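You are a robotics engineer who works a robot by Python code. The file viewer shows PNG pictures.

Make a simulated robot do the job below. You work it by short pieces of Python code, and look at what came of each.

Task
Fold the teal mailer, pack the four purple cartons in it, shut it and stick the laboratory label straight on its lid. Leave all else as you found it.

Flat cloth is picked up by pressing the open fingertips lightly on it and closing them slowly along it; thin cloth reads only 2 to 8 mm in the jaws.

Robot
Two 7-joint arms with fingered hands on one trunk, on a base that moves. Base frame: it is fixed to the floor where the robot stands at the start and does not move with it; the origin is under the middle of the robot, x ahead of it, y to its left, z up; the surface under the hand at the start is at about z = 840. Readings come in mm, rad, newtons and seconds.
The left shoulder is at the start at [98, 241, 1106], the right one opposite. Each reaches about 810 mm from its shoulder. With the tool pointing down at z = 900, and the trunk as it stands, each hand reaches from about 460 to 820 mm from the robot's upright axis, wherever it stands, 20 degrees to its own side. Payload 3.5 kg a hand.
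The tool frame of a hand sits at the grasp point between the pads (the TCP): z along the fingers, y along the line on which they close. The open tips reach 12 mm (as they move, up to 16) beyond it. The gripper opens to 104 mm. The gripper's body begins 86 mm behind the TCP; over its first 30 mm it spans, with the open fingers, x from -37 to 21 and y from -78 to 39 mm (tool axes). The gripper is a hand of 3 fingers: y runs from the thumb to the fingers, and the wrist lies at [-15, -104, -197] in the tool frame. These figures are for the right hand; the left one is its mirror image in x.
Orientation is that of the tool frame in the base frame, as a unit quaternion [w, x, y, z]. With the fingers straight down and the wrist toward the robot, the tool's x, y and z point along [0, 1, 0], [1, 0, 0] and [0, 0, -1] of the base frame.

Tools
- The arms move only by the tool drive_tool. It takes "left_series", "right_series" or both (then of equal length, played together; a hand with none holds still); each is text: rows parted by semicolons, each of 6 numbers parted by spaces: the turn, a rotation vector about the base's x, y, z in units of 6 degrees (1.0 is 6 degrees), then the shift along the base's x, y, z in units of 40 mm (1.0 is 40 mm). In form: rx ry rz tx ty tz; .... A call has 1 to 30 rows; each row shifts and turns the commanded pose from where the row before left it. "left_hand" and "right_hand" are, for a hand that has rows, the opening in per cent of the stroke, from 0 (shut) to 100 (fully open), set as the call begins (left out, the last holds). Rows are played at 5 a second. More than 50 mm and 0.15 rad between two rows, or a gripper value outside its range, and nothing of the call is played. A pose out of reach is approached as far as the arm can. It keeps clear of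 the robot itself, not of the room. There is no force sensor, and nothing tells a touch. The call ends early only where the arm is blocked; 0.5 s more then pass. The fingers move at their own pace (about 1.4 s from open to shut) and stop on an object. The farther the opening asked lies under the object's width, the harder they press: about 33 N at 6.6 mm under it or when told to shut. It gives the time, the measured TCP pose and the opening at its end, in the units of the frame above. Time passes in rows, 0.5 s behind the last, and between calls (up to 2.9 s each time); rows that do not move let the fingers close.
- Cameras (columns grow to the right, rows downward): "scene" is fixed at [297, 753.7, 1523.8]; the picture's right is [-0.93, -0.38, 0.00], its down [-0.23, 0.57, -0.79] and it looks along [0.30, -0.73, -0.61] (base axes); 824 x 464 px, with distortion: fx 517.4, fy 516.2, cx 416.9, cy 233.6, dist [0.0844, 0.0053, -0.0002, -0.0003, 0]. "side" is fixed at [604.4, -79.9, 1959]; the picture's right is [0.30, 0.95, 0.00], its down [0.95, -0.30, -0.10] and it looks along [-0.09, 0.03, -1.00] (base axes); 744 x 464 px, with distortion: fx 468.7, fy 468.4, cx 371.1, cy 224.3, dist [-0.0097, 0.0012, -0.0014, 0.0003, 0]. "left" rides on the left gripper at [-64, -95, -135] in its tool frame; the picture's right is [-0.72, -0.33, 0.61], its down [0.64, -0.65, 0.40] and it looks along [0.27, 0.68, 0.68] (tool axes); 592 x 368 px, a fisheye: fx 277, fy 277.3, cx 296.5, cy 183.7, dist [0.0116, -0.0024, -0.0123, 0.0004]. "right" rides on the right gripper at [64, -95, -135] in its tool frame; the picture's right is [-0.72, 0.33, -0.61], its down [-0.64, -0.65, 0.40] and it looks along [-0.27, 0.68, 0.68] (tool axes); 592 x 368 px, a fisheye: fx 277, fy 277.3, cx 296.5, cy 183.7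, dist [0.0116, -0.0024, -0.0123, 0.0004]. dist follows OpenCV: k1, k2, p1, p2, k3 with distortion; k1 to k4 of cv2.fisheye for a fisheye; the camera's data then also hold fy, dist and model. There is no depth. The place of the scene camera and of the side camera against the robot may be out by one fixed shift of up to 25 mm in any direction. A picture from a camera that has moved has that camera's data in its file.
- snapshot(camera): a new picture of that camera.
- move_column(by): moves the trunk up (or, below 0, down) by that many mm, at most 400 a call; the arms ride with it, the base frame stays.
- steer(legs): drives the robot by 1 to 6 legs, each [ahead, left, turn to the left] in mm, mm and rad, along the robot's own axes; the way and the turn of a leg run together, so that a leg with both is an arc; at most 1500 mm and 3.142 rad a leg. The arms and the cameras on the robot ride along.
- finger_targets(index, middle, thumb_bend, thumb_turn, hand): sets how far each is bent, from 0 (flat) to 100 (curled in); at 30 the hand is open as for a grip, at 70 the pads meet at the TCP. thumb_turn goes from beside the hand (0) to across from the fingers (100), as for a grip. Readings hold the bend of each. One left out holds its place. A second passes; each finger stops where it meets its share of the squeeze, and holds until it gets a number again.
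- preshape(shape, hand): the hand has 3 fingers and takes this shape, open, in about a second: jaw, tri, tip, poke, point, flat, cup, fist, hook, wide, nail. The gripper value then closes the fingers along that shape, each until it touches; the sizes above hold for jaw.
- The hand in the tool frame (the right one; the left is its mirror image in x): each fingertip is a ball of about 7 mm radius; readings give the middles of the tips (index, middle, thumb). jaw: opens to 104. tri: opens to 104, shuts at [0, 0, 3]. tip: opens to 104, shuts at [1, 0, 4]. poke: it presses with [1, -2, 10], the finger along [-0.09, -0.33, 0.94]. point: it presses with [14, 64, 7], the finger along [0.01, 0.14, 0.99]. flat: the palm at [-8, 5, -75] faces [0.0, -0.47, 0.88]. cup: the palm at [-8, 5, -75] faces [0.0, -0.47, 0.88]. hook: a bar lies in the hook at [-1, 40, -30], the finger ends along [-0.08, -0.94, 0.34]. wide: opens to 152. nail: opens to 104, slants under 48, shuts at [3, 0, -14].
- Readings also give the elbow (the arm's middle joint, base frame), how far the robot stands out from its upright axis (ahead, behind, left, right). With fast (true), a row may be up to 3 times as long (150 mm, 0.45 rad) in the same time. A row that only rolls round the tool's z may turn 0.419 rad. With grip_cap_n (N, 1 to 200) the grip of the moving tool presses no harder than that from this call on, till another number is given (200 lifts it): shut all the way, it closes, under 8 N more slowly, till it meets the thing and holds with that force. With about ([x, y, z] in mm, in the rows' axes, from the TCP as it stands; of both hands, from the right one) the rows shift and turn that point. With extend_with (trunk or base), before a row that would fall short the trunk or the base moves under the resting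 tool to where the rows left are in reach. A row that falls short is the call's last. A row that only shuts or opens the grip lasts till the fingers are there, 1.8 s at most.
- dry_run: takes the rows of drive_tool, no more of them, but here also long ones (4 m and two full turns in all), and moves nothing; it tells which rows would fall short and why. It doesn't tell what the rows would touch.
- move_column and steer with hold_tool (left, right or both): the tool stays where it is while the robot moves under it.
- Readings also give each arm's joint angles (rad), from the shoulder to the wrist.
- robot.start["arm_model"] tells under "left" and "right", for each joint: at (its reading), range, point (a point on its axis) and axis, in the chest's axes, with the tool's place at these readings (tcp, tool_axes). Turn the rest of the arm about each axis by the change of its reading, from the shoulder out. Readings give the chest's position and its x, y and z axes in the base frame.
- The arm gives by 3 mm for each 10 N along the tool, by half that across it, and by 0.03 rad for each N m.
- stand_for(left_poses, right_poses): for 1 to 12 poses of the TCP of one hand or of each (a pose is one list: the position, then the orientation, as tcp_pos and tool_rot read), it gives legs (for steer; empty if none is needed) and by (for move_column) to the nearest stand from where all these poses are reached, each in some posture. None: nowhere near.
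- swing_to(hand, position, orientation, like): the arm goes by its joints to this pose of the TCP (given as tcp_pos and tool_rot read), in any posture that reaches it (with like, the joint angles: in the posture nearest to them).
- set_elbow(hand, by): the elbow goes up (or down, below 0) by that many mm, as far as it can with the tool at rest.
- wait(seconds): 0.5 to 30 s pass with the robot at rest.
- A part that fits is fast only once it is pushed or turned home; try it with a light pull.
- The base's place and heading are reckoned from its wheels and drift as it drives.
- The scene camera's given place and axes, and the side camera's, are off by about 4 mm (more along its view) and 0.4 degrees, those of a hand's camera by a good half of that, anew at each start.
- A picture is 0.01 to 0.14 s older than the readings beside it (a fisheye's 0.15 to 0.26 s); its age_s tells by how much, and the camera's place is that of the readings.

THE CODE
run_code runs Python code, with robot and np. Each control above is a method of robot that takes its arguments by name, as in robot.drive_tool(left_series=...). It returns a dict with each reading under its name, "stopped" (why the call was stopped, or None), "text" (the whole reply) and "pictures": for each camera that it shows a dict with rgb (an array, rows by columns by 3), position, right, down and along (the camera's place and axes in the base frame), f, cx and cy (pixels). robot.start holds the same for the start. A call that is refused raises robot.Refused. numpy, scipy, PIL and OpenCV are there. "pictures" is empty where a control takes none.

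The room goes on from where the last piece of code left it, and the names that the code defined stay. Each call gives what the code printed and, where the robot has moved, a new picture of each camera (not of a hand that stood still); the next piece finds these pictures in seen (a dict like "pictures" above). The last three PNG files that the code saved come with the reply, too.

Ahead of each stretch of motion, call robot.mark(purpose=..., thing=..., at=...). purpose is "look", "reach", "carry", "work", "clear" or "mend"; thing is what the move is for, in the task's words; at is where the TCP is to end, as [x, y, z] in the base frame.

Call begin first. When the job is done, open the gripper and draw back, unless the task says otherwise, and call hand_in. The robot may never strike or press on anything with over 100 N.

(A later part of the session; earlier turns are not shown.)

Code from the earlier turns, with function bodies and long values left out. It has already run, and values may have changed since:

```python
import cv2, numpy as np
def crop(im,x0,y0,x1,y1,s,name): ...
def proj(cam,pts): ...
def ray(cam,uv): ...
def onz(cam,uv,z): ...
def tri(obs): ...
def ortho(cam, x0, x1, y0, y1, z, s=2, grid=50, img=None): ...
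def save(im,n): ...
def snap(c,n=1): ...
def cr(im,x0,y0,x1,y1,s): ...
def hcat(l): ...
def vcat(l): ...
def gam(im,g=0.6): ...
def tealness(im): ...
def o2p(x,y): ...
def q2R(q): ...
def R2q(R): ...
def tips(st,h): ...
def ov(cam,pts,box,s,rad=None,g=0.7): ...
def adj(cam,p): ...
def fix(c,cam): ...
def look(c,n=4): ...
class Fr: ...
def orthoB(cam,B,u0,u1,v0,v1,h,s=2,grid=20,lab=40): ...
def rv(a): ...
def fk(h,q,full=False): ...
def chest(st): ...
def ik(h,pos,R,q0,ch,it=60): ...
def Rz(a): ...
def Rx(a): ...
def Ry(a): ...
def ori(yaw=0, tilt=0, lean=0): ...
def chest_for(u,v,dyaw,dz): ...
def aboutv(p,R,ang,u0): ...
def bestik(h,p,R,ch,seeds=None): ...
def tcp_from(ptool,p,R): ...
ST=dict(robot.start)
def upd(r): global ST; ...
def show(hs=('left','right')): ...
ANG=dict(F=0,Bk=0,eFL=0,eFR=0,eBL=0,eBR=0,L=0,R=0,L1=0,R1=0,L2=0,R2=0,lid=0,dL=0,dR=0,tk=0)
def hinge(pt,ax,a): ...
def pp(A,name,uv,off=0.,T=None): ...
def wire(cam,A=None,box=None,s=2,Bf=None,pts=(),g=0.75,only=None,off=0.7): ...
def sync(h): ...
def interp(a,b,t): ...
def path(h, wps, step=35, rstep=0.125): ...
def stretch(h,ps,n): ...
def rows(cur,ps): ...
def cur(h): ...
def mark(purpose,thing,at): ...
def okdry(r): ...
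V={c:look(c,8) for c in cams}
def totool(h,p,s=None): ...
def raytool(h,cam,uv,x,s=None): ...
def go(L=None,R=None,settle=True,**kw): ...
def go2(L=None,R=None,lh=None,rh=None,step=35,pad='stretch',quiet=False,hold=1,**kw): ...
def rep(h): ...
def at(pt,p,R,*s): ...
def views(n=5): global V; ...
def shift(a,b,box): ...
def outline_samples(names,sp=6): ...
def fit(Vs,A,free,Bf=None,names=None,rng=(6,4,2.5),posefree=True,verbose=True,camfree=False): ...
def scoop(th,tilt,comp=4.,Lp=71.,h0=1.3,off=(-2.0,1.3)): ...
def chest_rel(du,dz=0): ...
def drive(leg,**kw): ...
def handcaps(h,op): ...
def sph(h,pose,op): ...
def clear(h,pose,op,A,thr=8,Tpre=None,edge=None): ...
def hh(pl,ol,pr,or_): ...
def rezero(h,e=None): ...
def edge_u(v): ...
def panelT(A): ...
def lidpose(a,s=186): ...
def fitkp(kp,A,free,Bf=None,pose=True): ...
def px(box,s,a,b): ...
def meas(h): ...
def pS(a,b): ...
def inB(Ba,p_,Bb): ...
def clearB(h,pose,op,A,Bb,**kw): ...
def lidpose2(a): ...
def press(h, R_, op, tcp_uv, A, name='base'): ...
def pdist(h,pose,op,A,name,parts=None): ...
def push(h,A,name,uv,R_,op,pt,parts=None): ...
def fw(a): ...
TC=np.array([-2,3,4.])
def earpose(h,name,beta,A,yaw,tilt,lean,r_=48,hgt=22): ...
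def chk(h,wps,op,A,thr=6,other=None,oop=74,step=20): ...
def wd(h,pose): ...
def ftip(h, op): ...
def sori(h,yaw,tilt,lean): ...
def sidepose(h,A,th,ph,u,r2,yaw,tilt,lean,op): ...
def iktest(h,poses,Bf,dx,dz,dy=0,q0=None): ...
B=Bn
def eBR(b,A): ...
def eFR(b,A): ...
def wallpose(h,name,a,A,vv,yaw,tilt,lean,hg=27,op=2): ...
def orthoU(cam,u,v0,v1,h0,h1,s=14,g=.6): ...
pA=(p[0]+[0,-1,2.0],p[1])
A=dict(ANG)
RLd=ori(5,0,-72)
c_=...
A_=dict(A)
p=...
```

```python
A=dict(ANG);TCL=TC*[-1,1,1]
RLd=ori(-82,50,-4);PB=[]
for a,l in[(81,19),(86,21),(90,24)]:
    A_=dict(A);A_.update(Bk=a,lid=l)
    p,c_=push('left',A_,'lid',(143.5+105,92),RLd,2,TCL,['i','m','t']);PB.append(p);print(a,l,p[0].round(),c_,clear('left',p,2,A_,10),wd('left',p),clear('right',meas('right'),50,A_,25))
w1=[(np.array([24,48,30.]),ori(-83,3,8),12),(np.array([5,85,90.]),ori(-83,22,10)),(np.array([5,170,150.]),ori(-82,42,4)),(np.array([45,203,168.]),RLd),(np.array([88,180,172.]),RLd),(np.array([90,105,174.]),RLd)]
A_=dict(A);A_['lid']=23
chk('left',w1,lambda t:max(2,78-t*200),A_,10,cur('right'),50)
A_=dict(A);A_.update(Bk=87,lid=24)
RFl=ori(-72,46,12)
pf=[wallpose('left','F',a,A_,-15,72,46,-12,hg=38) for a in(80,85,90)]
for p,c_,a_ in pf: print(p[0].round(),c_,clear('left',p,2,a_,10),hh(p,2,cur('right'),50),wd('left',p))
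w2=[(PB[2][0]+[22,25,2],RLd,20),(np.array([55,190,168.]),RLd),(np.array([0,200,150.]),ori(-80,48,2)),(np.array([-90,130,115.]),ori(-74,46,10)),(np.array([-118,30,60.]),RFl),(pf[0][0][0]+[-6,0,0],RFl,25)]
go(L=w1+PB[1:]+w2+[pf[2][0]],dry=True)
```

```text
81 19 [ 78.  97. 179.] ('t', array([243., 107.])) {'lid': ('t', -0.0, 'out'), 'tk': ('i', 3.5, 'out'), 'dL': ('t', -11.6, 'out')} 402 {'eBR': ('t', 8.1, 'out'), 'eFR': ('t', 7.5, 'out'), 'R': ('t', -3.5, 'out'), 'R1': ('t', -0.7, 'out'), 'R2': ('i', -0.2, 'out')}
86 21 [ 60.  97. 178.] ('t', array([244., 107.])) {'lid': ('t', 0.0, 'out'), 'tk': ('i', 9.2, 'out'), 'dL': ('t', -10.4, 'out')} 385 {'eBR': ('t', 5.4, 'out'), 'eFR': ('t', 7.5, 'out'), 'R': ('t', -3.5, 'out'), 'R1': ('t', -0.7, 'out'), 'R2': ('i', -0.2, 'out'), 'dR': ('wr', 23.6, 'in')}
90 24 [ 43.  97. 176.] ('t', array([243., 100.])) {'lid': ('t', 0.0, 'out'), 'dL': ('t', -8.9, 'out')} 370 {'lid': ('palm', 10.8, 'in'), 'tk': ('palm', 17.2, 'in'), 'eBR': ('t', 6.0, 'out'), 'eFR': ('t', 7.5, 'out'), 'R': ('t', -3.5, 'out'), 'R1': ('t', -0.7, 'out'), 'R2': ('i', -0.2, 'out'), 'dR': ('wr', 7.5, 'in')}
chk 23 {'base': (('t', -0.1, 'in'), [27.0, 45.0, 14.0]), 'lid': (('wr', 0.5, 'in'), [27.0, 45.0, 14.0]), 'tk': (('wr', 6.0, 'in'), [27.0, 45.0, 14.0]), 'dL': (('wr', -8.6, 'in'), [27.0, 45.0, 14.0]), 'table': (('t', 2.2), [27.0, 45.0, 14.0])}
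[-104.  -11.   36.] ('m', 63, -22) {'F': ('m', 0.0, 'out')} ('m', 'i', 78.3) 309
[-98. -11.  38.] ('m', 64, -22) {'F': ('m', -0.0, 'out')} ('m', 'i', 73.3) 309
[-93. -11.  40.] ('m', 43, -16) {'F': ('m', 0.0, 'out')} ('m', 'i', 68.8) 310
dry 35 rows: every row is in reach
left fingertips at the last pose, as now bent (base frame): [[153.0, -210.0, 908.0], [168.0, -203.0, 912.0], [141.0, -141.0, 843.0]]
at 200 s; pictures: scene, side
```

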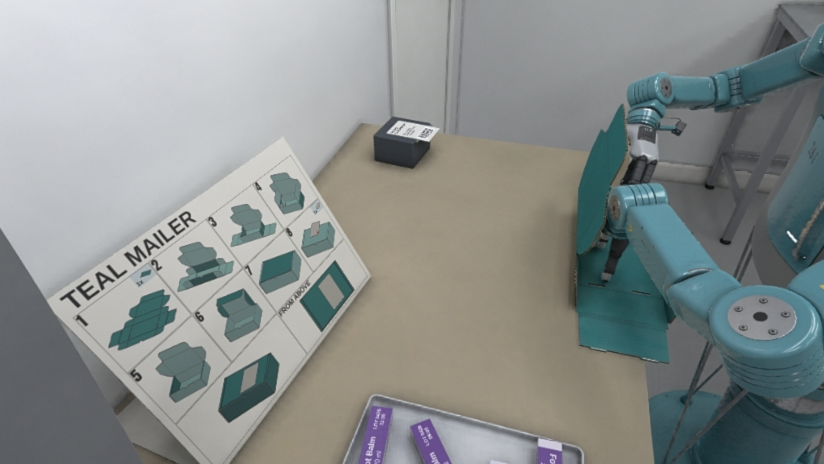

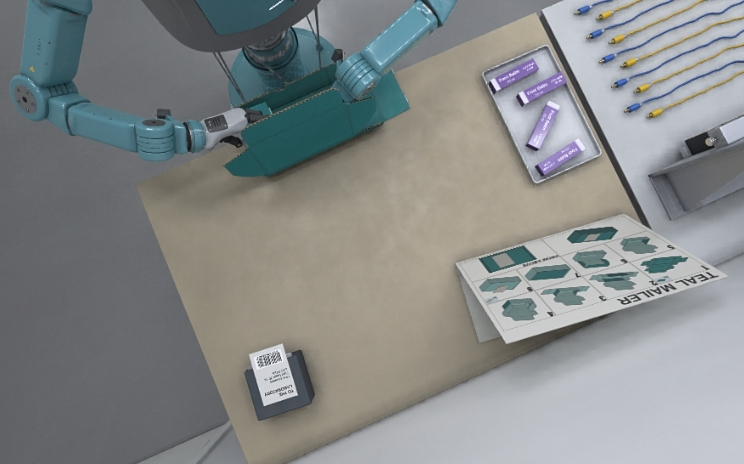

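```python
RLd=ori(-97,50,-4);PB=[]
for a,l in[(81,19),(86,21),(90,24)]:
    A_=dict(A);A_.update(Bk=a,lid=l)
    p,c_=push('left',A_,'lid',(143.5+105,86),RLd,2,TCL,['i','m','t']);PB.append(p);print(a,l,p[0].round(),c_,clear('left',p,2,A_,10),wd('left',p))
w1=[(np.array([23,48,30.]),ori(-83,3,8),12),(np.array([3,88,90.]),ori(-85,22,12)),(np.array([0,172,150.]),ori(-90,42,6)),(np.array([42,205,168.]),ori(-95,48,0)),(np.array([86,180,172.]),RLd),(np.array([86,100,176.]),RLd)]
A_=dict(A);A_['lid']=23
chk('left',w1[1:],2,A_,10,cur('right'),50)
w=w1+[p+(10,) for p in PB[1:]]
r=go(L=w,dry=True)
if 'short' not in r['text']:
    mark('mend','back wall of the teal mailer: bring it upright by the lid',w[-1][0])
    go(L=w,lh=2);views(4)
    A_=dict(ANG);A_.update(Bk=90,lid=24)
    save(vcat([hcat([wire(V['scene'],A_,(520,80,720,380),2),wire(V['side'],A_,(160,30,430,230),3)]),hcat([wire(V['right'],A_,None,1.4),wire(V['left'],A_,None,1.4)])]),'a.png')
```

```text
81 19 [ 79.  91. 179.] ('i', array([255.,  84.])) {'lid': ('i', 0.0, 'out'), 'tk': ('i', 5.6, 'out'), 'dL': ('t', 4.4, 'out')} 455
86 21 [ 60.  91. 178.] ('i', array([256.,  84.])) {'lid': ('i', 0.0, 'out'), 'tk': ('i', 8.6, 'out'), 'dL': ('t', 3.0, 'out')} 437
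90 24 [ 42.  91. 175.] ('t', array([242.,  95.])) {'lid': ('t', -0.0, 'out'), 'dL': ('t', 2.4, 'out')} 421
chk 22 {'base': (('t', 8.4, 'in'), [23.0, 53.0, 22.0]), 'lid': (('wr', 6.3, 'in'), [23.0, 53.0, 22.0]), 'dL': (('wr', -0.7, 'in'), [23.0, 53.0, 22.0])}
dry 22 rows: every row is in reach
left fingertips at the last pose, as now bent (base frame): [[266.0, -87.0, 1048.0], [283.0, -87.0, 1047.0], [266.0, -25.0, 975.0]]
left err [ 0.6  0.1 -1.3] [0.2 0.2 0. ] fkerr [-0.1  0.2 -1.3] ft [[-6.7, 8.6, 4.3], [10.5, 8.2, 3.6], [1.4, -8.4, 3.8]]
left tcp [ 42.7  91.3 174.1] open 3.1 tips [[35.3, 83.3, 178.4], [52.4, 82.0, 177.3], [43.8, 93.7, 165.2]] q [0.824, 0.808, -0.838, 1.719, 2.466, -1.021, -1.347]
at 205 s; pictures: scene, left, side, a.png
```

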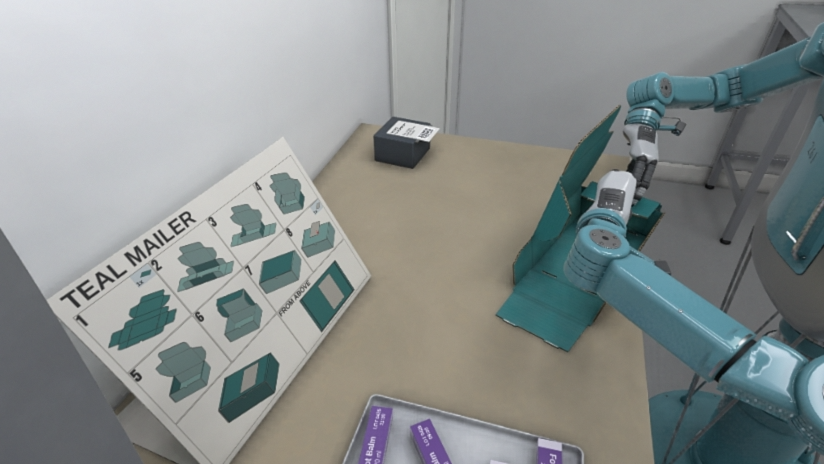

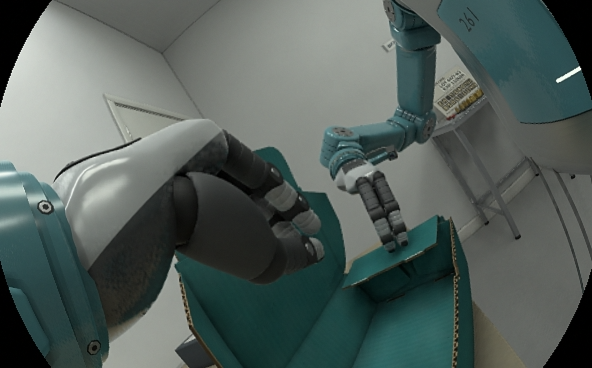

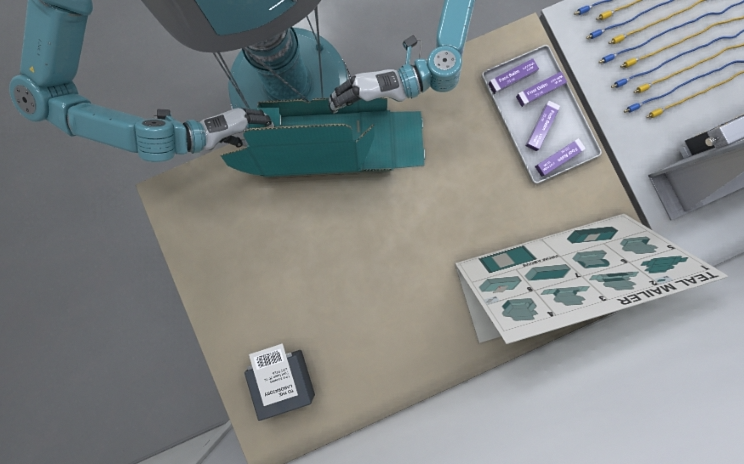

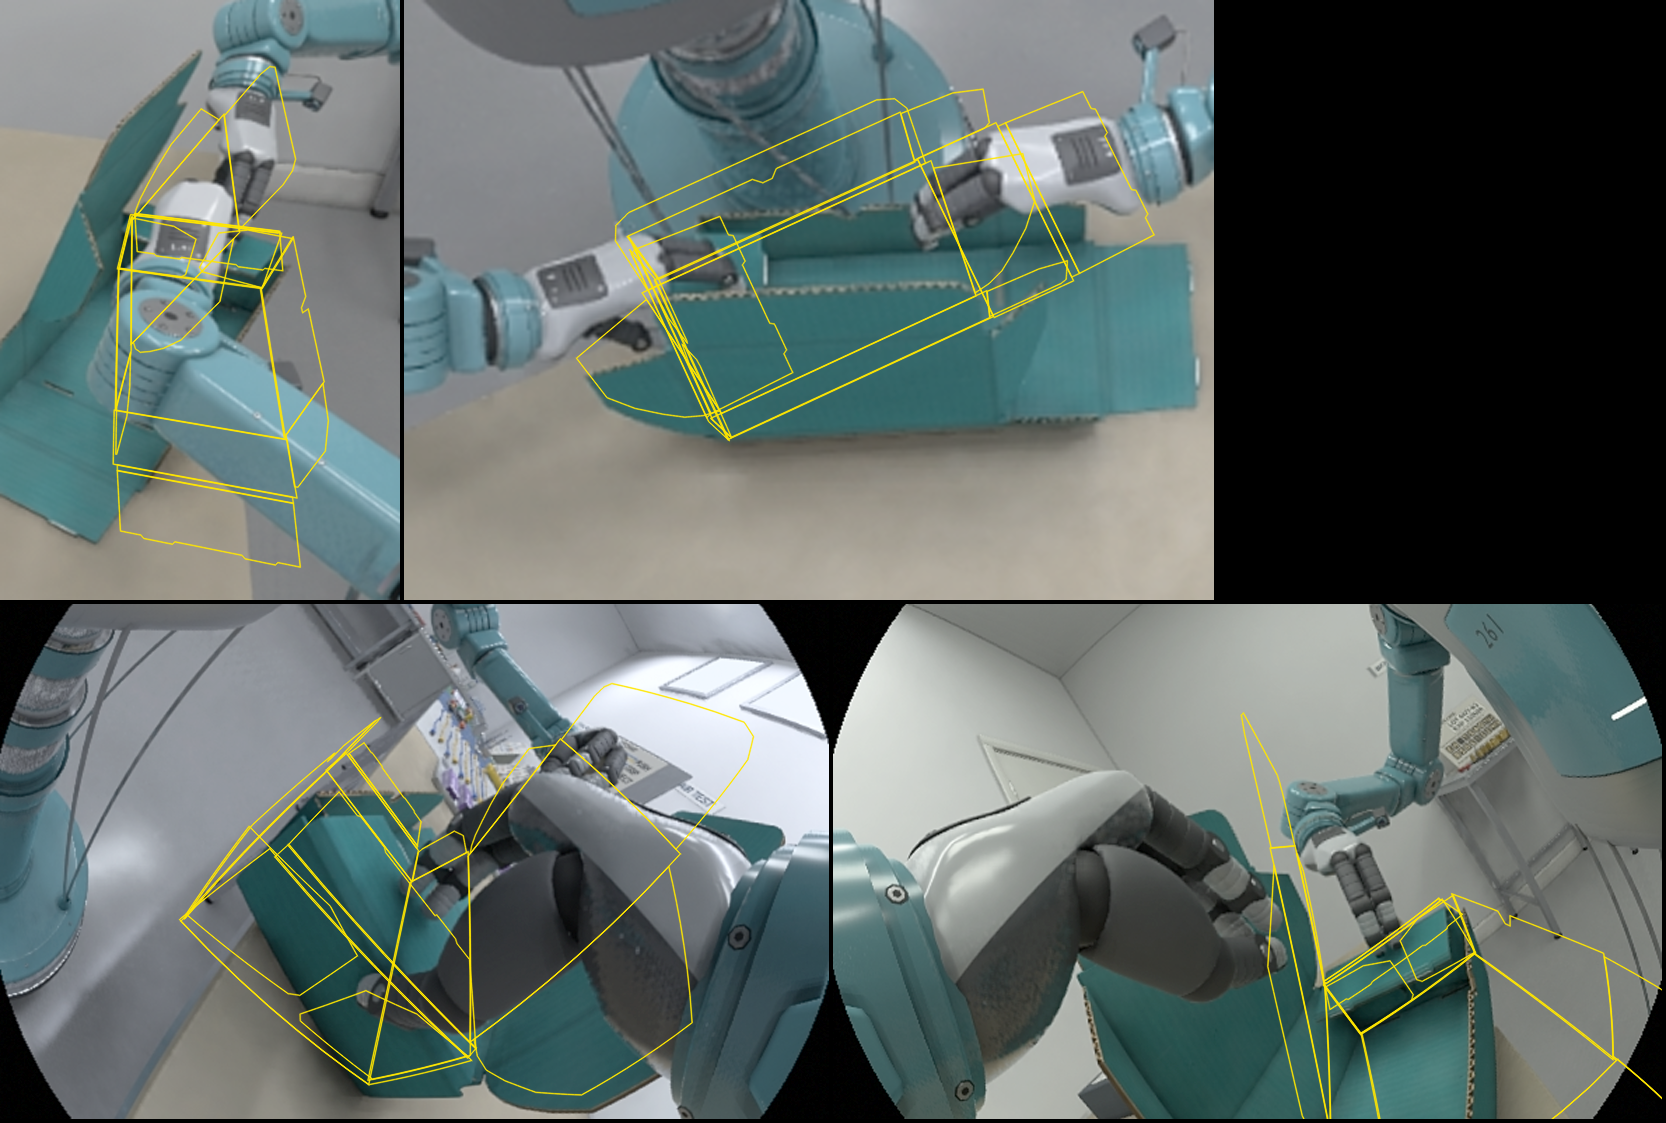

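```python
views(6)
A=dict(ANG);A.update(Bk=82,lid=22,F=80)
kp=[('side','L2',(-67,264),(160+(1188-404)/3,30+244/3)),('side','L2',(67,264),(160+(1196-404)/3,30+406/3)),('scene','L2',(-67,264),(568,351)),('scene','L2',(67,264),(496,315))]
B1,_=fitkp(kp,A,[],Bf=Fr(*B.w([45,20,0])[:2],B.yaw-23))
B1,A1=fit({c:V[c] for c in('side','scene')},A,[],Bf=B1,names=['L','L1','L2'])
save(vcat([hcat([wire(V['scene'],A,(470,80,700,380),2,Bf=B1),wire(V['side'],A,(200,60,450,210),4,Bf=B1)]),hcat([wire(V['right'],A,None,1.4,Bf=B1),wire(V['left'],A,None,1.4,Bf=B1)])]),'a.png')
```

```text
shift [46.7 13.9] dyaw -22.37 {} [-1.4, -0.2, -0.5, -0.2, -0.1, 1.1, -0.8, -0.0]
shift [50.3 12. ] dyaw -21.5 {} {'side': (37, [-0.1, 0.1, 0.0]), 'scene': (47, [0.1, -0.1, 0.1])} rms 0.51
at 205 s; pictures: a.png
```

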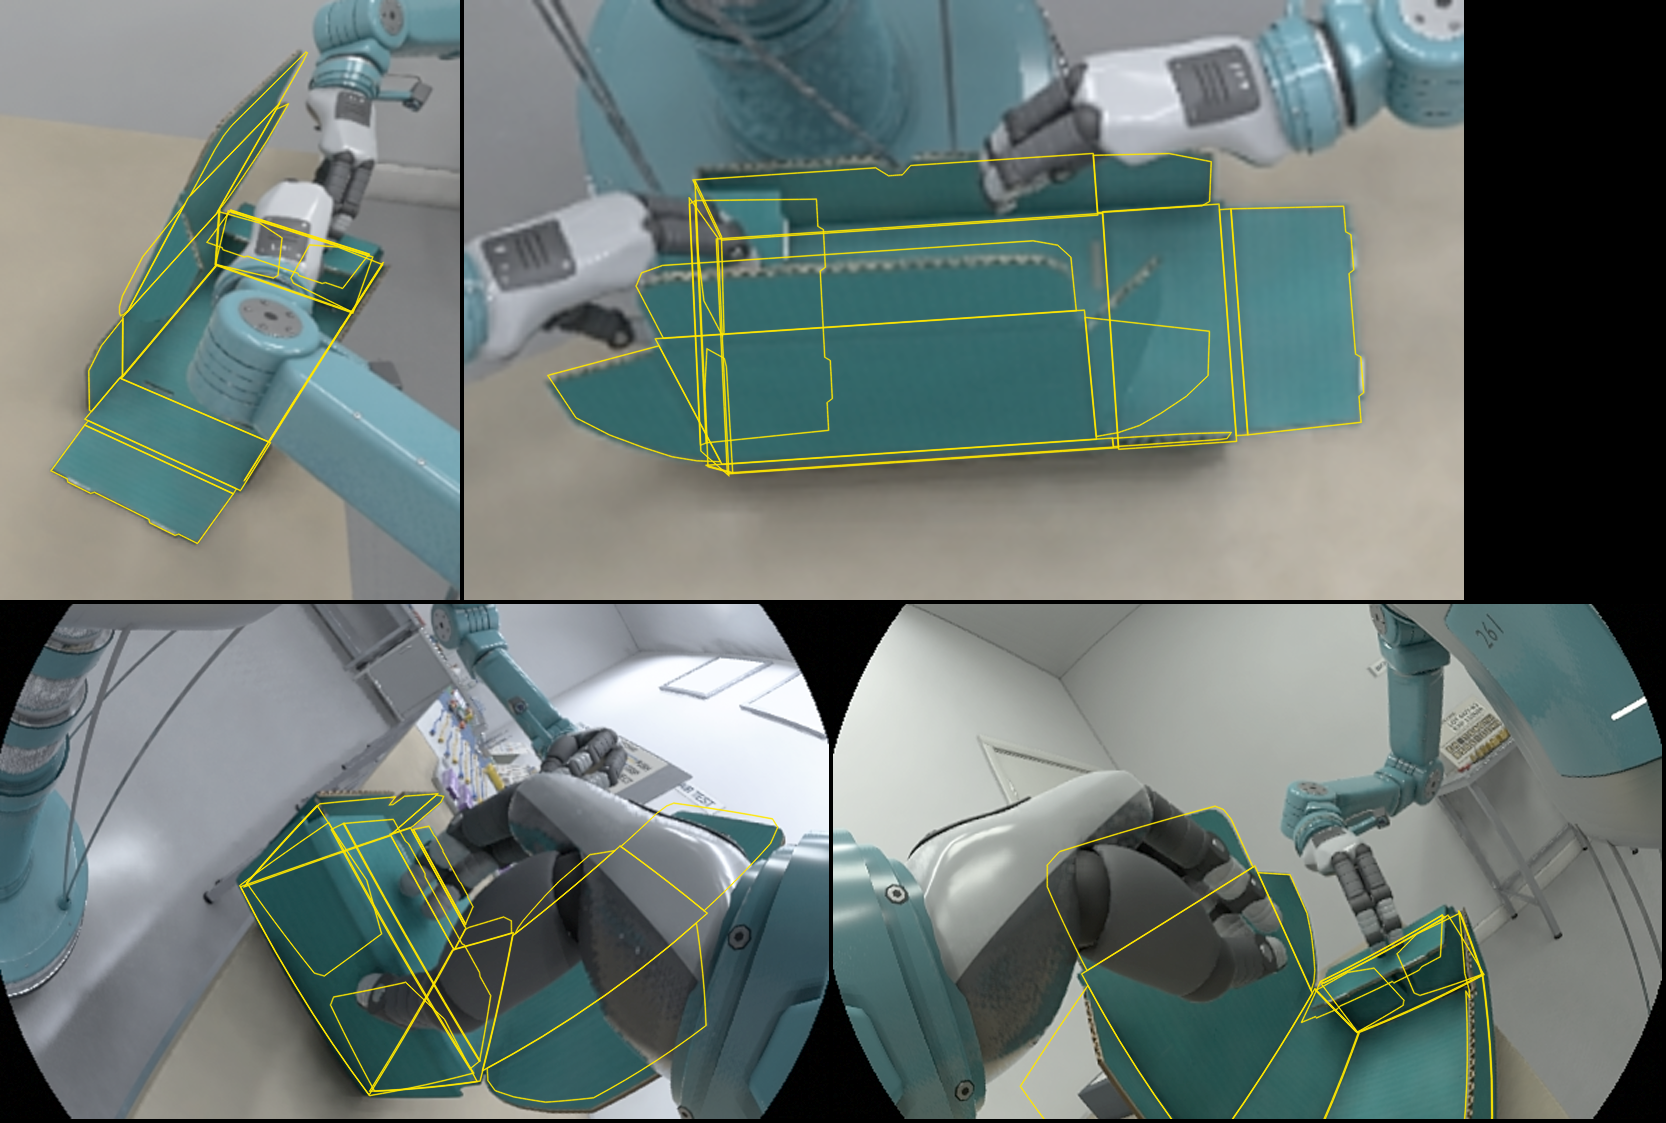

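```python
A=dict(ANG);A.update(Bk=82,lid=22,F=79,dL=55,R=82,R1=46,R2=50,eBR=84,eFR=84)
B2=Fr(*B.w([47,13,0])[:2],B.yaw-23.3)
B2,A2=fit({c:V[c] for c in('side','scene','left','right')},A,['F','lid','dL','R'],Bf=B2,rng=(6,4,2.5))
save(vcat([hcat([wire(V['scene'],A2,(470,80,700,380),2,Bf=B2),wire(V['side'],A2,(200,60,450,210),4,Bf=B2)]),hcat([wire(V['right'],A2,(140,90,420,368),2.6,Bf=B2),wire(V['left'],A2,(160,130,520,368),2.6,Bf=B2)])]),'a.png')
```

```text
shift [48.8 11.8] dyaw -21.95 {'F': 79.2, 'lid': 20.6, 'dL': 51.0, 'R': 78.3} {'side': (205, [-0.3, 0.1, 0.0]), 'scene': (229, [0.3, -0.1, 0.0]), 'left': (109, [-2.4, -0.0, 1.8]), 'right': (100, [0.8, -2.6, 1.0])} rms 1.01
at 205 s; pictures: a.png
```

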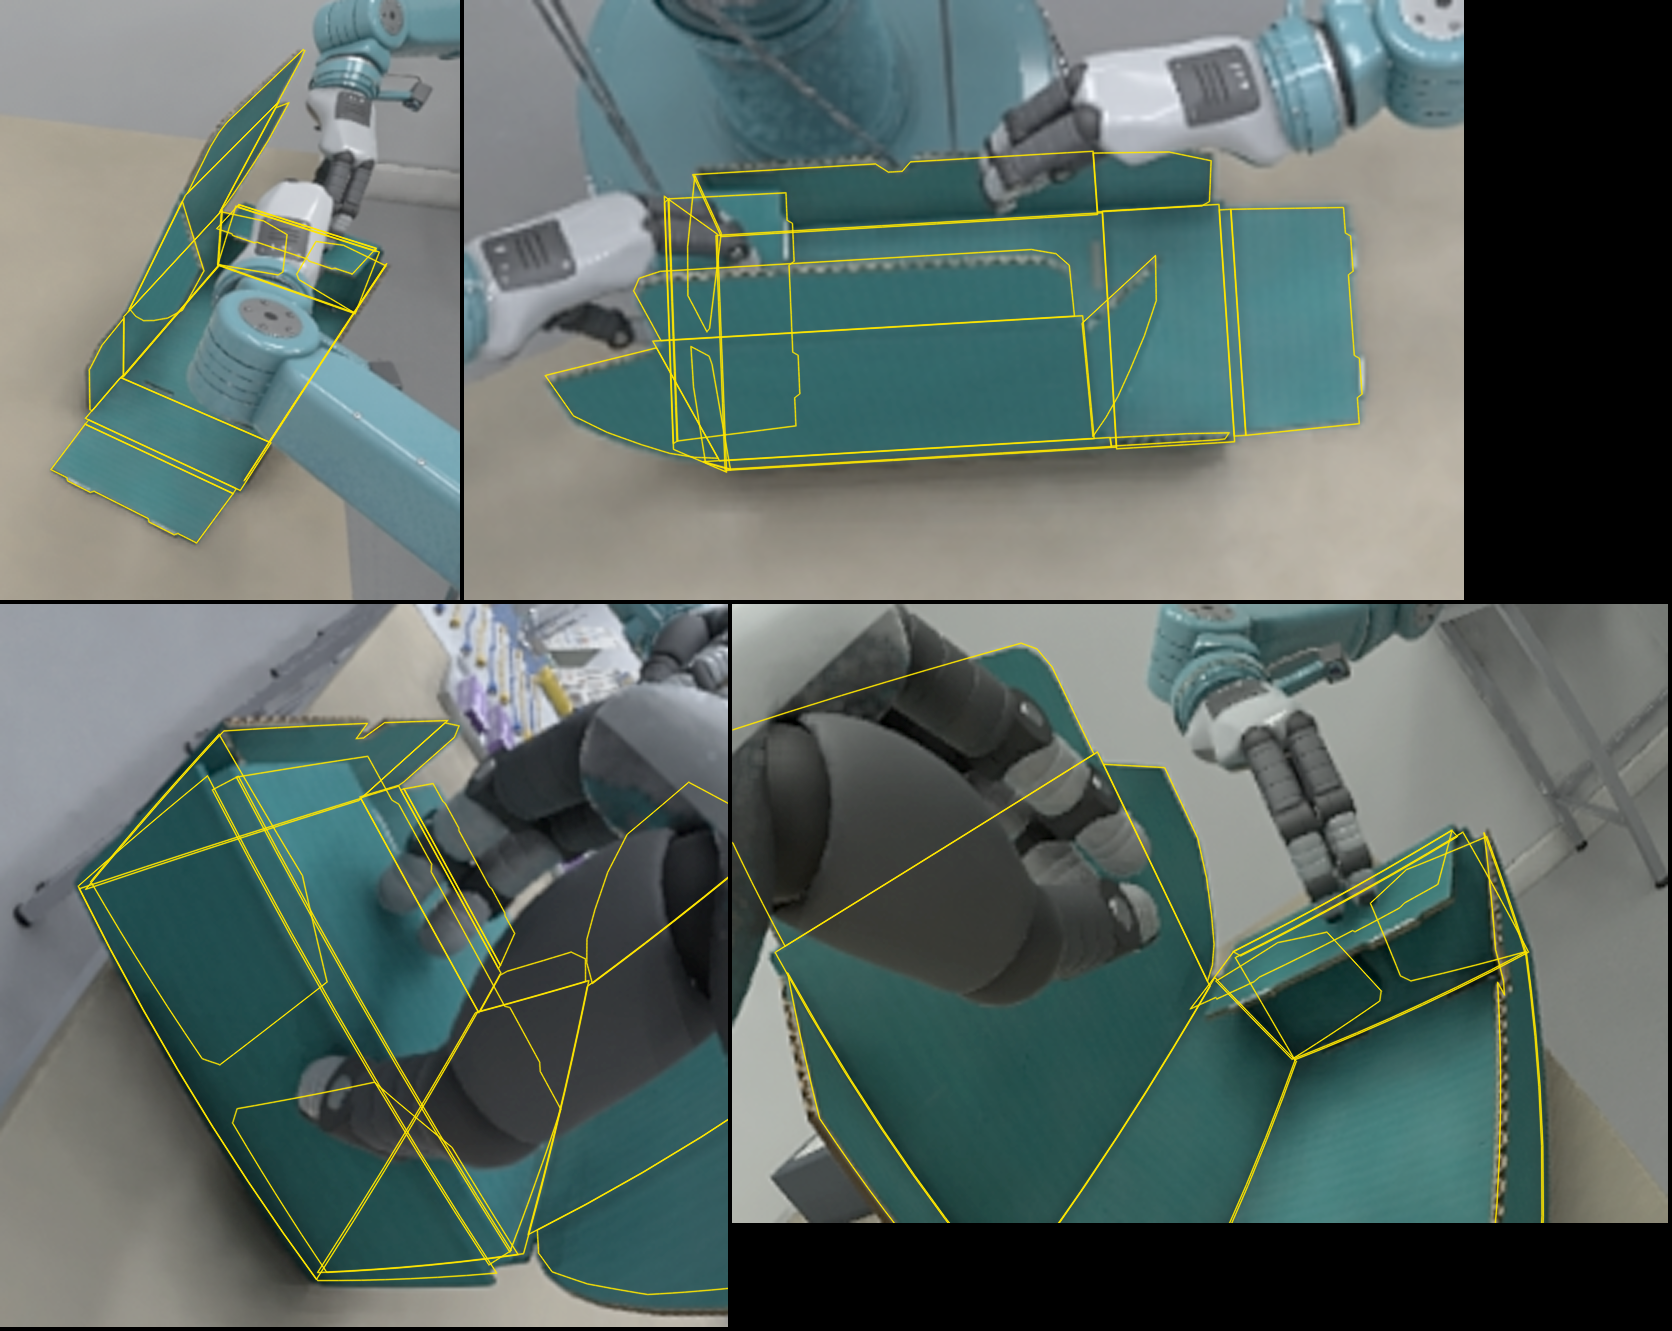

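```python
Bold=B;B=B2;ANG.update(A2);ANG.update(R=79,R1=46,R2=56,eBR=84,eFR=84,dL=52);EDGE=-200
show()
A=dict(ANG)
RH=ori(-80,35,-12);PB=[]
for a,l,t in[(82,20.6,0),(86,23,1),(90,26,2)]:
    A_=dict(A);A_.update(Bk=a,lid=l,tk=t)
    p,c_=push('left',A_,'tk',(286+36,-5),RH,2,TCL,['i','m','t']);PB.append(p);print(a,l,p[0].round(),c_,clear('left',p,2,A_,10),wd('left',p),hh(p,2,cur('right'),50),{k:v for k,v in clear('right',meas('right'),50,A_,25).items() if k in('lid','tk','dR')})
pr,Rr=cur('right');tp=B.l(tips(ST,'right'));ax=tp[:2].mean(0)-tp[2];ax/=np.linalg.norm(ax);piv=(tp[0]+tp[2])/2
for d in(-8,-14):
    Q=rv(ax*np.radians(d));pR2=(piv+Q@(pr-piv),Q@Rr);print(d,pR2[0].round(1),(pR2[0]+pR2[1]@[-15,-104,-197]).round(),clear('right',pR2,50,A_,25),wd('right',pR2))
for o,vv in[((0,-10,-35),-8),((0,-15,-25),-8),((-8,-10,-35),-8)]:
    p=(np.array([-73.5,vv,46.]),ori(*o));A_=dict(A);A_.update(F=90,Bk=88,lid=26,R=90,R1=50,R2=55)
    pw=(B.l(Bold.w(p[0])),B.R.T@Bold.R@p[1])
    print(o,clear('left',p,36,A_,10),hh(pw,3,cur('right'),50),wd('left',p),wd('left',pw),iktest('left',[p,p,pw],B,0,0))
```

```text
left tcp [-35.4  71.4 174.1] open 3.1 tips [[-39.3, 61.3, 178.4], [-22.9, 66.5, 177.3], [-35.3, 74.1, 165.2]] q [0.824, 0.808, -0.838, 1.719, 2.466, -1.021, -1.347]
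right tcp [  -8.3 -117.7   78.8] open 44.0 tips [[-27.2, -90.5, 84.1], [-10.3, -87.5, 86.8], [4.5, -141.8, 66.8]] q [0.473, 0.876, -0.586, 2.152, 1.56, -1.004, -0.979]
82 20.6 [ 61.  -1. 253.] ('t', array([345.,  66.])) {'tk': ('t', 0.0, 'out')} 497 ('i', 'palm', 133.1) {'dR': ('wr', 19.7, 'in')}
86 23 [ 33.  -1. 249.] ('t', array([346.,  66.])) {'tk': ('t', 0.0, 'out')} 469 ('i', 'palm', 122.0) {'dR': ('wr', 9.4, 'in')}
90 26 [  6.  -1. 243.] ('t', array([320.,   5.])) {'tk': ('t', -0.0, 'out')} 443 ('i', 'palm', 114.3) {'lid': ('palm', 15.1, 'in'), 'tk': ('palm', 22.3, 'in'), 'dR': ('palm', -5.5, 'in')}
-8 [ -10.2 -120.2   78.8] [   9. -287.  226.] {'eBR': ('t', 17.5, 'out'), 'eFR': ('t', 22.2, 'out'), 'R': ('t', 6.6, 'out'), 'R1': ('t', 7.1, 'out'), 'R2': ('i', -1.8, 'out'), 'dR': ('palm', 11.5, 'in')} 305
-14 [ -10.7 -120.3   78.7] [ -10. -293.  220.] {'eBR': ('t', 17.7, 'out'), 'eFR': ('t', 22.2, 'out'), 'R': ('t', 6.7, 'out'), 'R1': ('t', 7.2, 'out'), 'R2': ('i', -2.4, 'out'), 'dR': ('palm', 22.9, 'in')} 290
(0, -10, -35) {} ('i', 'i', 54.2) 323 265 ['10/0.0(j3)', '10/0.0(j3)', '122/0.0(j3)']
(0, -15, -25) {} ('i', 'i', 47.5) 328 280 ['73/0.0(j3)', '73/0.0(j3)', '95/0.0(j2)']
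(-8, -10, -35) {} ('i', 'i', 49.1) 341 274 ['5/0.0(j3)', '5/0.0(j3)', '83/0.0(j3)']
at 205 s; pictures: none, as the robot has not moved
```

```python
A=dict(ANG)
RH=ori(-88,35,-10);PB=[]
for a,l,t in[(82,20.6,0),(86,23,1),(90,26,2)]:
    A_=dict(A);A_.update(Bk=a,lid=l,tk=t)
    p,c_=push('left',A_,'tk',(286+38,-10),RH,2,TCL,['i','m','t']);PB.append(p);print(a,l,p[0].round(),c_,wd('left',p))
w1=[(np.array([-35,55,240.]),ori(-80,44,-6)),(np.array([-10,30,298.]),ori(-84,38,-8)),(np.array([50,5,302.]),RH),(PB[0][0]+[14,0,22],RH,25),(PB[0][0]+[8,0,0],RH,20)]
chk('left',w1,2,A,14,cur('right'),46)
w=w1+[p+(12,) for p in PB[1:]]
Q=rv(ax*np.radians(-9));pR2=(piv+Q@(pr-piv),Q@Rr)
r=go(L=w,R=[pR2],dry=True)
if 'short' not in r['text']:
    mark('mend','back wall of the teal mailer: bring it upright by the lid',w[-1][0])
    go(L=w1,R=[pR2],hold=0,quiet=True);go(L=w[len(w1):]);views(4);rep('right')
    A_=dict(ANG);A_.update(Bk=89,lid=26,tk=2)
    save(vcat([hcat([wire(V['scene'],A_,(470,80,700,380),2),wire(V['side'],A_,(200,60,450,210),4)]),hcat([wire(V['right'],A_,None,1.4),wire(V['left'],A_,None,1.4)])]),'a.png')
```

```text
82 20.6 [ 55.  -5. 254.] ('t', array([320.,   1.])) 514
86 23 [ 30.  -5. 250.] ('t', array([320.,   1.])) 489
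90 26 [  4.  -5. 244.] ('t', array([321.,   1.])) 464
chk 16 {'tk': (('t', 7.7, 'out'), [63.0, -5.0, 254.0])}
dry 16 rows: every row is in reach
left fingertips at the last pose, as now bent (base frame): [[282.0, -145.0, 1085.0], [298.0, -149.0, 1082.0], [290.0, -132.0, 1075.0]]
right fingertips at the last pose, as now bent (base frame): [[235.0, -210.0, 926.0], [252.0, -214.0, 929.0], [254.0, -274.0, 906.0]]
left err [-0.2  0.9 -0.2] [-0.1  0.5  0.3] fkerr [ 0.   0.1 -0.2] ft [[-6.7, 8.6, 4.3], [11.2, 8.4, 4.2], [0.3, -8.0, 3.1]]
left tcp [  4.   -4.4 243.7] open 0.2 tips [[-2.0, -14.1, 246.3], [15.6, -13.2, 243.0], [2.8, 0.3, 236.6]] q [1.295, 0.478, -1.045, 1.497, 2.29, -1.223, -0.935]
right err [-0.3  0.5  0.3] [-0.1  0.3 -0.1] fkerr [-0.1 -0.9  0.2] ft [[5.6, 32.2, 4.2], [-11.2, 32.0, 4.2], [0.3, -33.3, 2.7]]
right tcp [ -10.6 -119.7   79.1] open 50.2 tips [[-28.1, -92.1, 83.6], [-13.1, -87.2, 89.3], [3.4, -147.0, 66.2]] q [0.361, 0.923, -0.555, 2.248, 1.433, -0.862, -1.002]
at 209 s; pictures: scene, right, left, side, a.png
```

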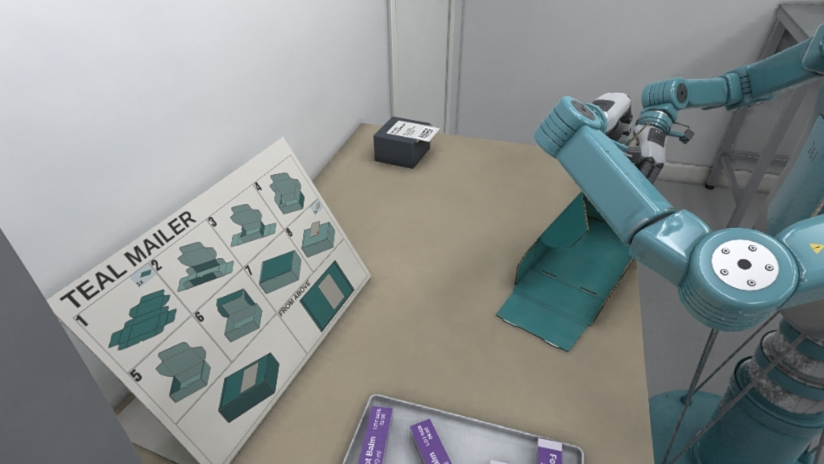

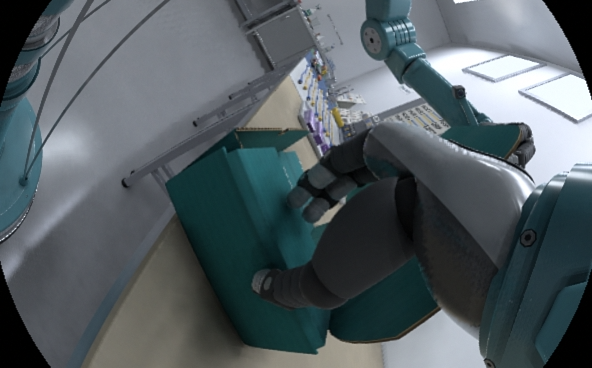

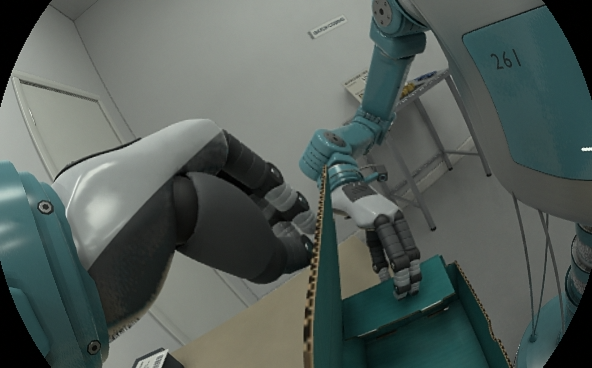

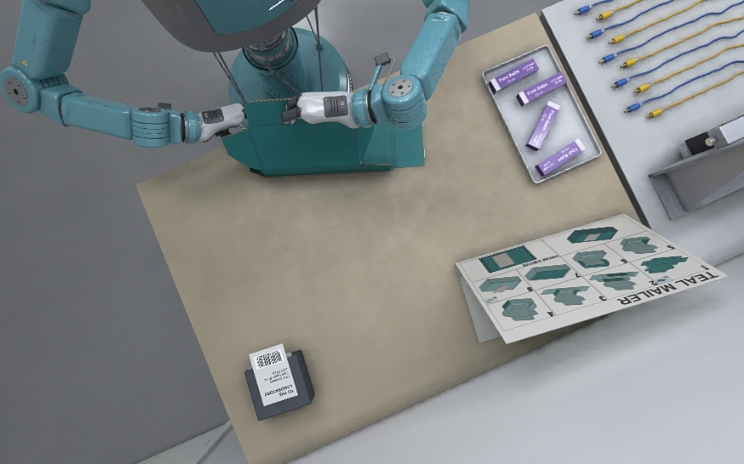

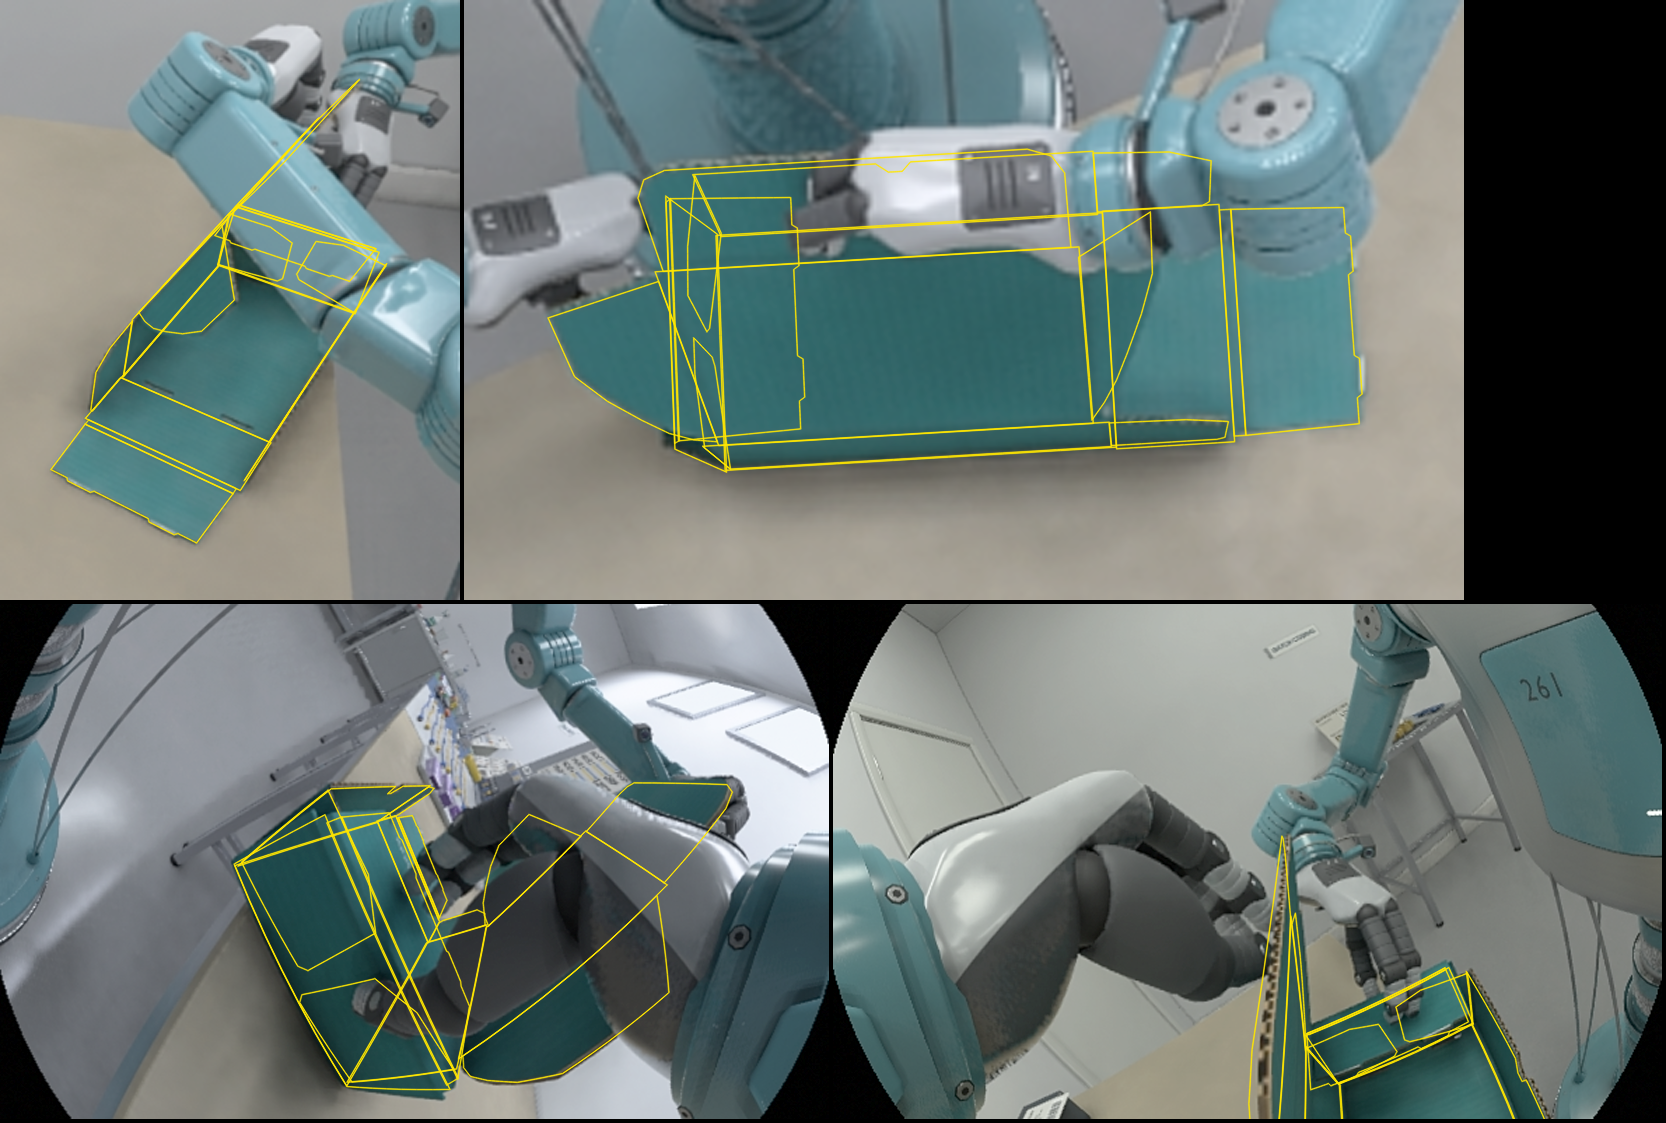

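```python
ANG.update(Bk=89,lid=26,tk=2,R=76,R1=48,R2=54,eFR=82,eBR=82)
A=dict(ANG);A_=dict(A);A_.update(F=90,R=90,R1=70,R2=70,eFR=90,eBR=90)
for hd,ln in[(90,-14),(96,-14),(100,-14),(96,-20),(100,-22)]:
    ps=[(np.array([-8,-95,78.]),ori(hd,16,ln-2)),(np.array([-6,-101,50.]),ori(hd,3,ln)),(np.array([-4,-114.5,32.]),ori(hd,0,ln))]
    print(hd,ln,[wd('right',p) for p in ps],[{k:v[:2] for k,v in clear('right',p,o,A_,25).items() if k in('lid','tk','dR')} for p,o in zip(ps,(50,36,8))])
RP=ori(0,0,-35)
w1=[(np.array([20,8,268.]),RH,20),(np.array([12,35,305.]),ori(-82,32,-10)),(np.array([-55,55,290.]),ori(-60,22,-12)),(np.array([-88,45,190.]),ori(-25,8,-25)),(np.array([-82,15,100.]),ori(-3,0,-34)),(np.array([-80,-5,48.]),RP,16)]
A2_=dict(A);A2_.update(Bk=86,lid=25)
chk('left',w1,lambda t:min(36,2+t*150),A,12,cur('right'),50)
print([wd('left',p) for p in w1])
r=go(L=w1+[(np.array([-73.5,-5,48.]),RP)],dry=True)
```

```text
90 -14 [272, 285, 290] [{'lid': ('palm', 20.4), 'tk': ('palm', 23.3), 'dR': ('wr', 17.6)}, {'dR': ('wr', 11.3)}, {'dR': ('wr', 13.3)}]
96 -14 [284, 293, 297] [{'lid': ('palm', 19.6), 'tk': ('palm', 23.0), 'dR': ('wr', 9.4)}, {'lid': ('palm', 24.8), 'dR': ('wr', 5.1)}, {'dR': ('wr', 7.4)}]
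100 -14 [293, 299, 302] [{'lid': ('palm', 18.3), 'tk': ('palm', 22.3), 'dR': ('wr', 4.0)}, {'lid': ('palm', 23.7), 'dR': ('wr', 0.7)}, {'dR': ('wr', 3.4)}]
96 -20 [273, 280, 283] [{'dR': ('wr', 19.7)}, {'dR': ('wr', 18.3)}, {'dR': ('wr', 21.6)}]
100 -22 [277, 280, 284] [{'dR': ('wr', 17.6)}, {'dR': ('wr', 18.3)}, {'dR': ('wr', 22.4)}]
chk 24 {'tk': (('m', 0.1, 'in'), [-77.0, 48.0, 223.0]), 'F': (('t', 11.7, 'out'), [-81.0, 5.0, 74.0])}
[481, 464, 351, 269, 273, 293]
dry 21 rows: every row is in reach
left fingertips at the last pose, as now bent (base frame): [[220.0, -127.0, 886.0], [224.0, -114.0, 877.0], [206.0, -118.0, 884.0]]
at 209 s; pictures: scene, side
```

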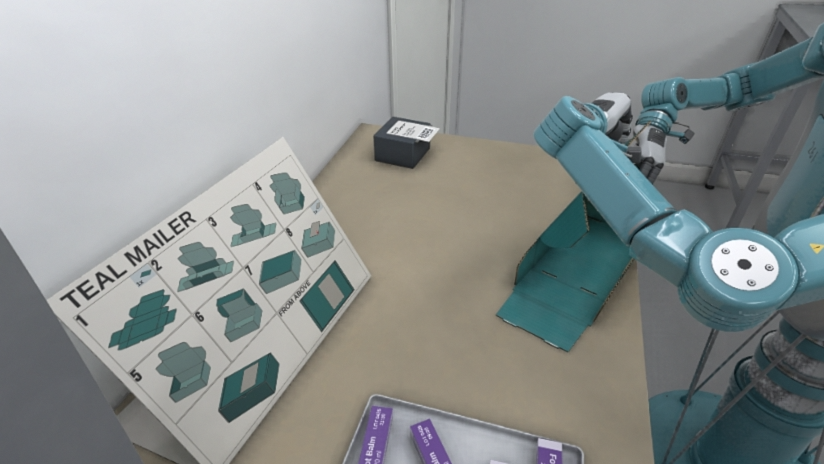

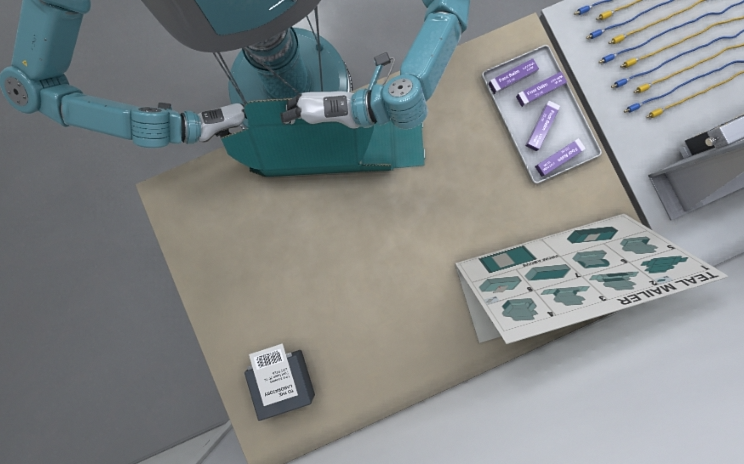

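```python
w1=[(np.array([20,8,268.]),RH,20),(np.array([12,30,305.]),ori(-85,32,-10)),(np.array([-75,35,298.]),ori(-78,26,-12)),(np.array([-98,25,195.]),ori(-50,14,-20)),(np.array([-86,8,108.]),ori(-10,2,-32)),(np.array([-80,-5,48.]),RP,16)]
chk('left',w1,lambda t:min(36,2+t*150),ANG,14,cur('right'),50);print([wd('left',p) for p in w1])
r=go(L=w1,dry=True)
if 'short' not in r['text']:
    mark('reach','front wall of the teal mailer',w1[-1][0])
    go(L=w1,lh=34);views(4)
    A_=dict(ANG);A_.update(Bk=87,lid=25,tk=1)
    save(vcat([hcat([wire(V['scene'],A_,(470,80,700,380),2),wire(V['side'],A_,(200,60,450,210),4)]),hcat([wire(V['right'],A_,None,1.4),wire(V['left'],A_,None,1.4)])]),'a.png')
```

```text
chk 26 {'tk': (('t', 8.3, 'out'), [12.0, 1.0, 256.0]), 'F': (('t', 13.2, 'out'), [-82.0, -2.0, 63.0])}
[481, 472, 376, 298, 273, 293]
dry 21 rows: every row is in reach
left fingertips at the last pose, as now bent (base frame): [[214.0, -125.0, 887.0], [217.0, -112.0, 877.0], [199.0, -116.0, 884.0]]
left err [-0.5  2.2 -0.6] [-0.1  0.2  0.2] fkerr [ 0.   0.4 -0. ] ft [[-6.1, 26.0, 3.9], [11.0, 25.4, 4.1], [-0.3, -26.0, 3.4]]
left tcp [-80.5  -2.8  47.4] open 32.5 tips [[-54.5, -10.0, 47.6], [-55.2, 3.9, 37.6], [-106.5, -5.1, 44.9]] q [0.897, 0.836, -1.379, 2.288, 0.513, -0.813, 1.398]
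at 214 s; pictures: scene, left, side, a.png
```

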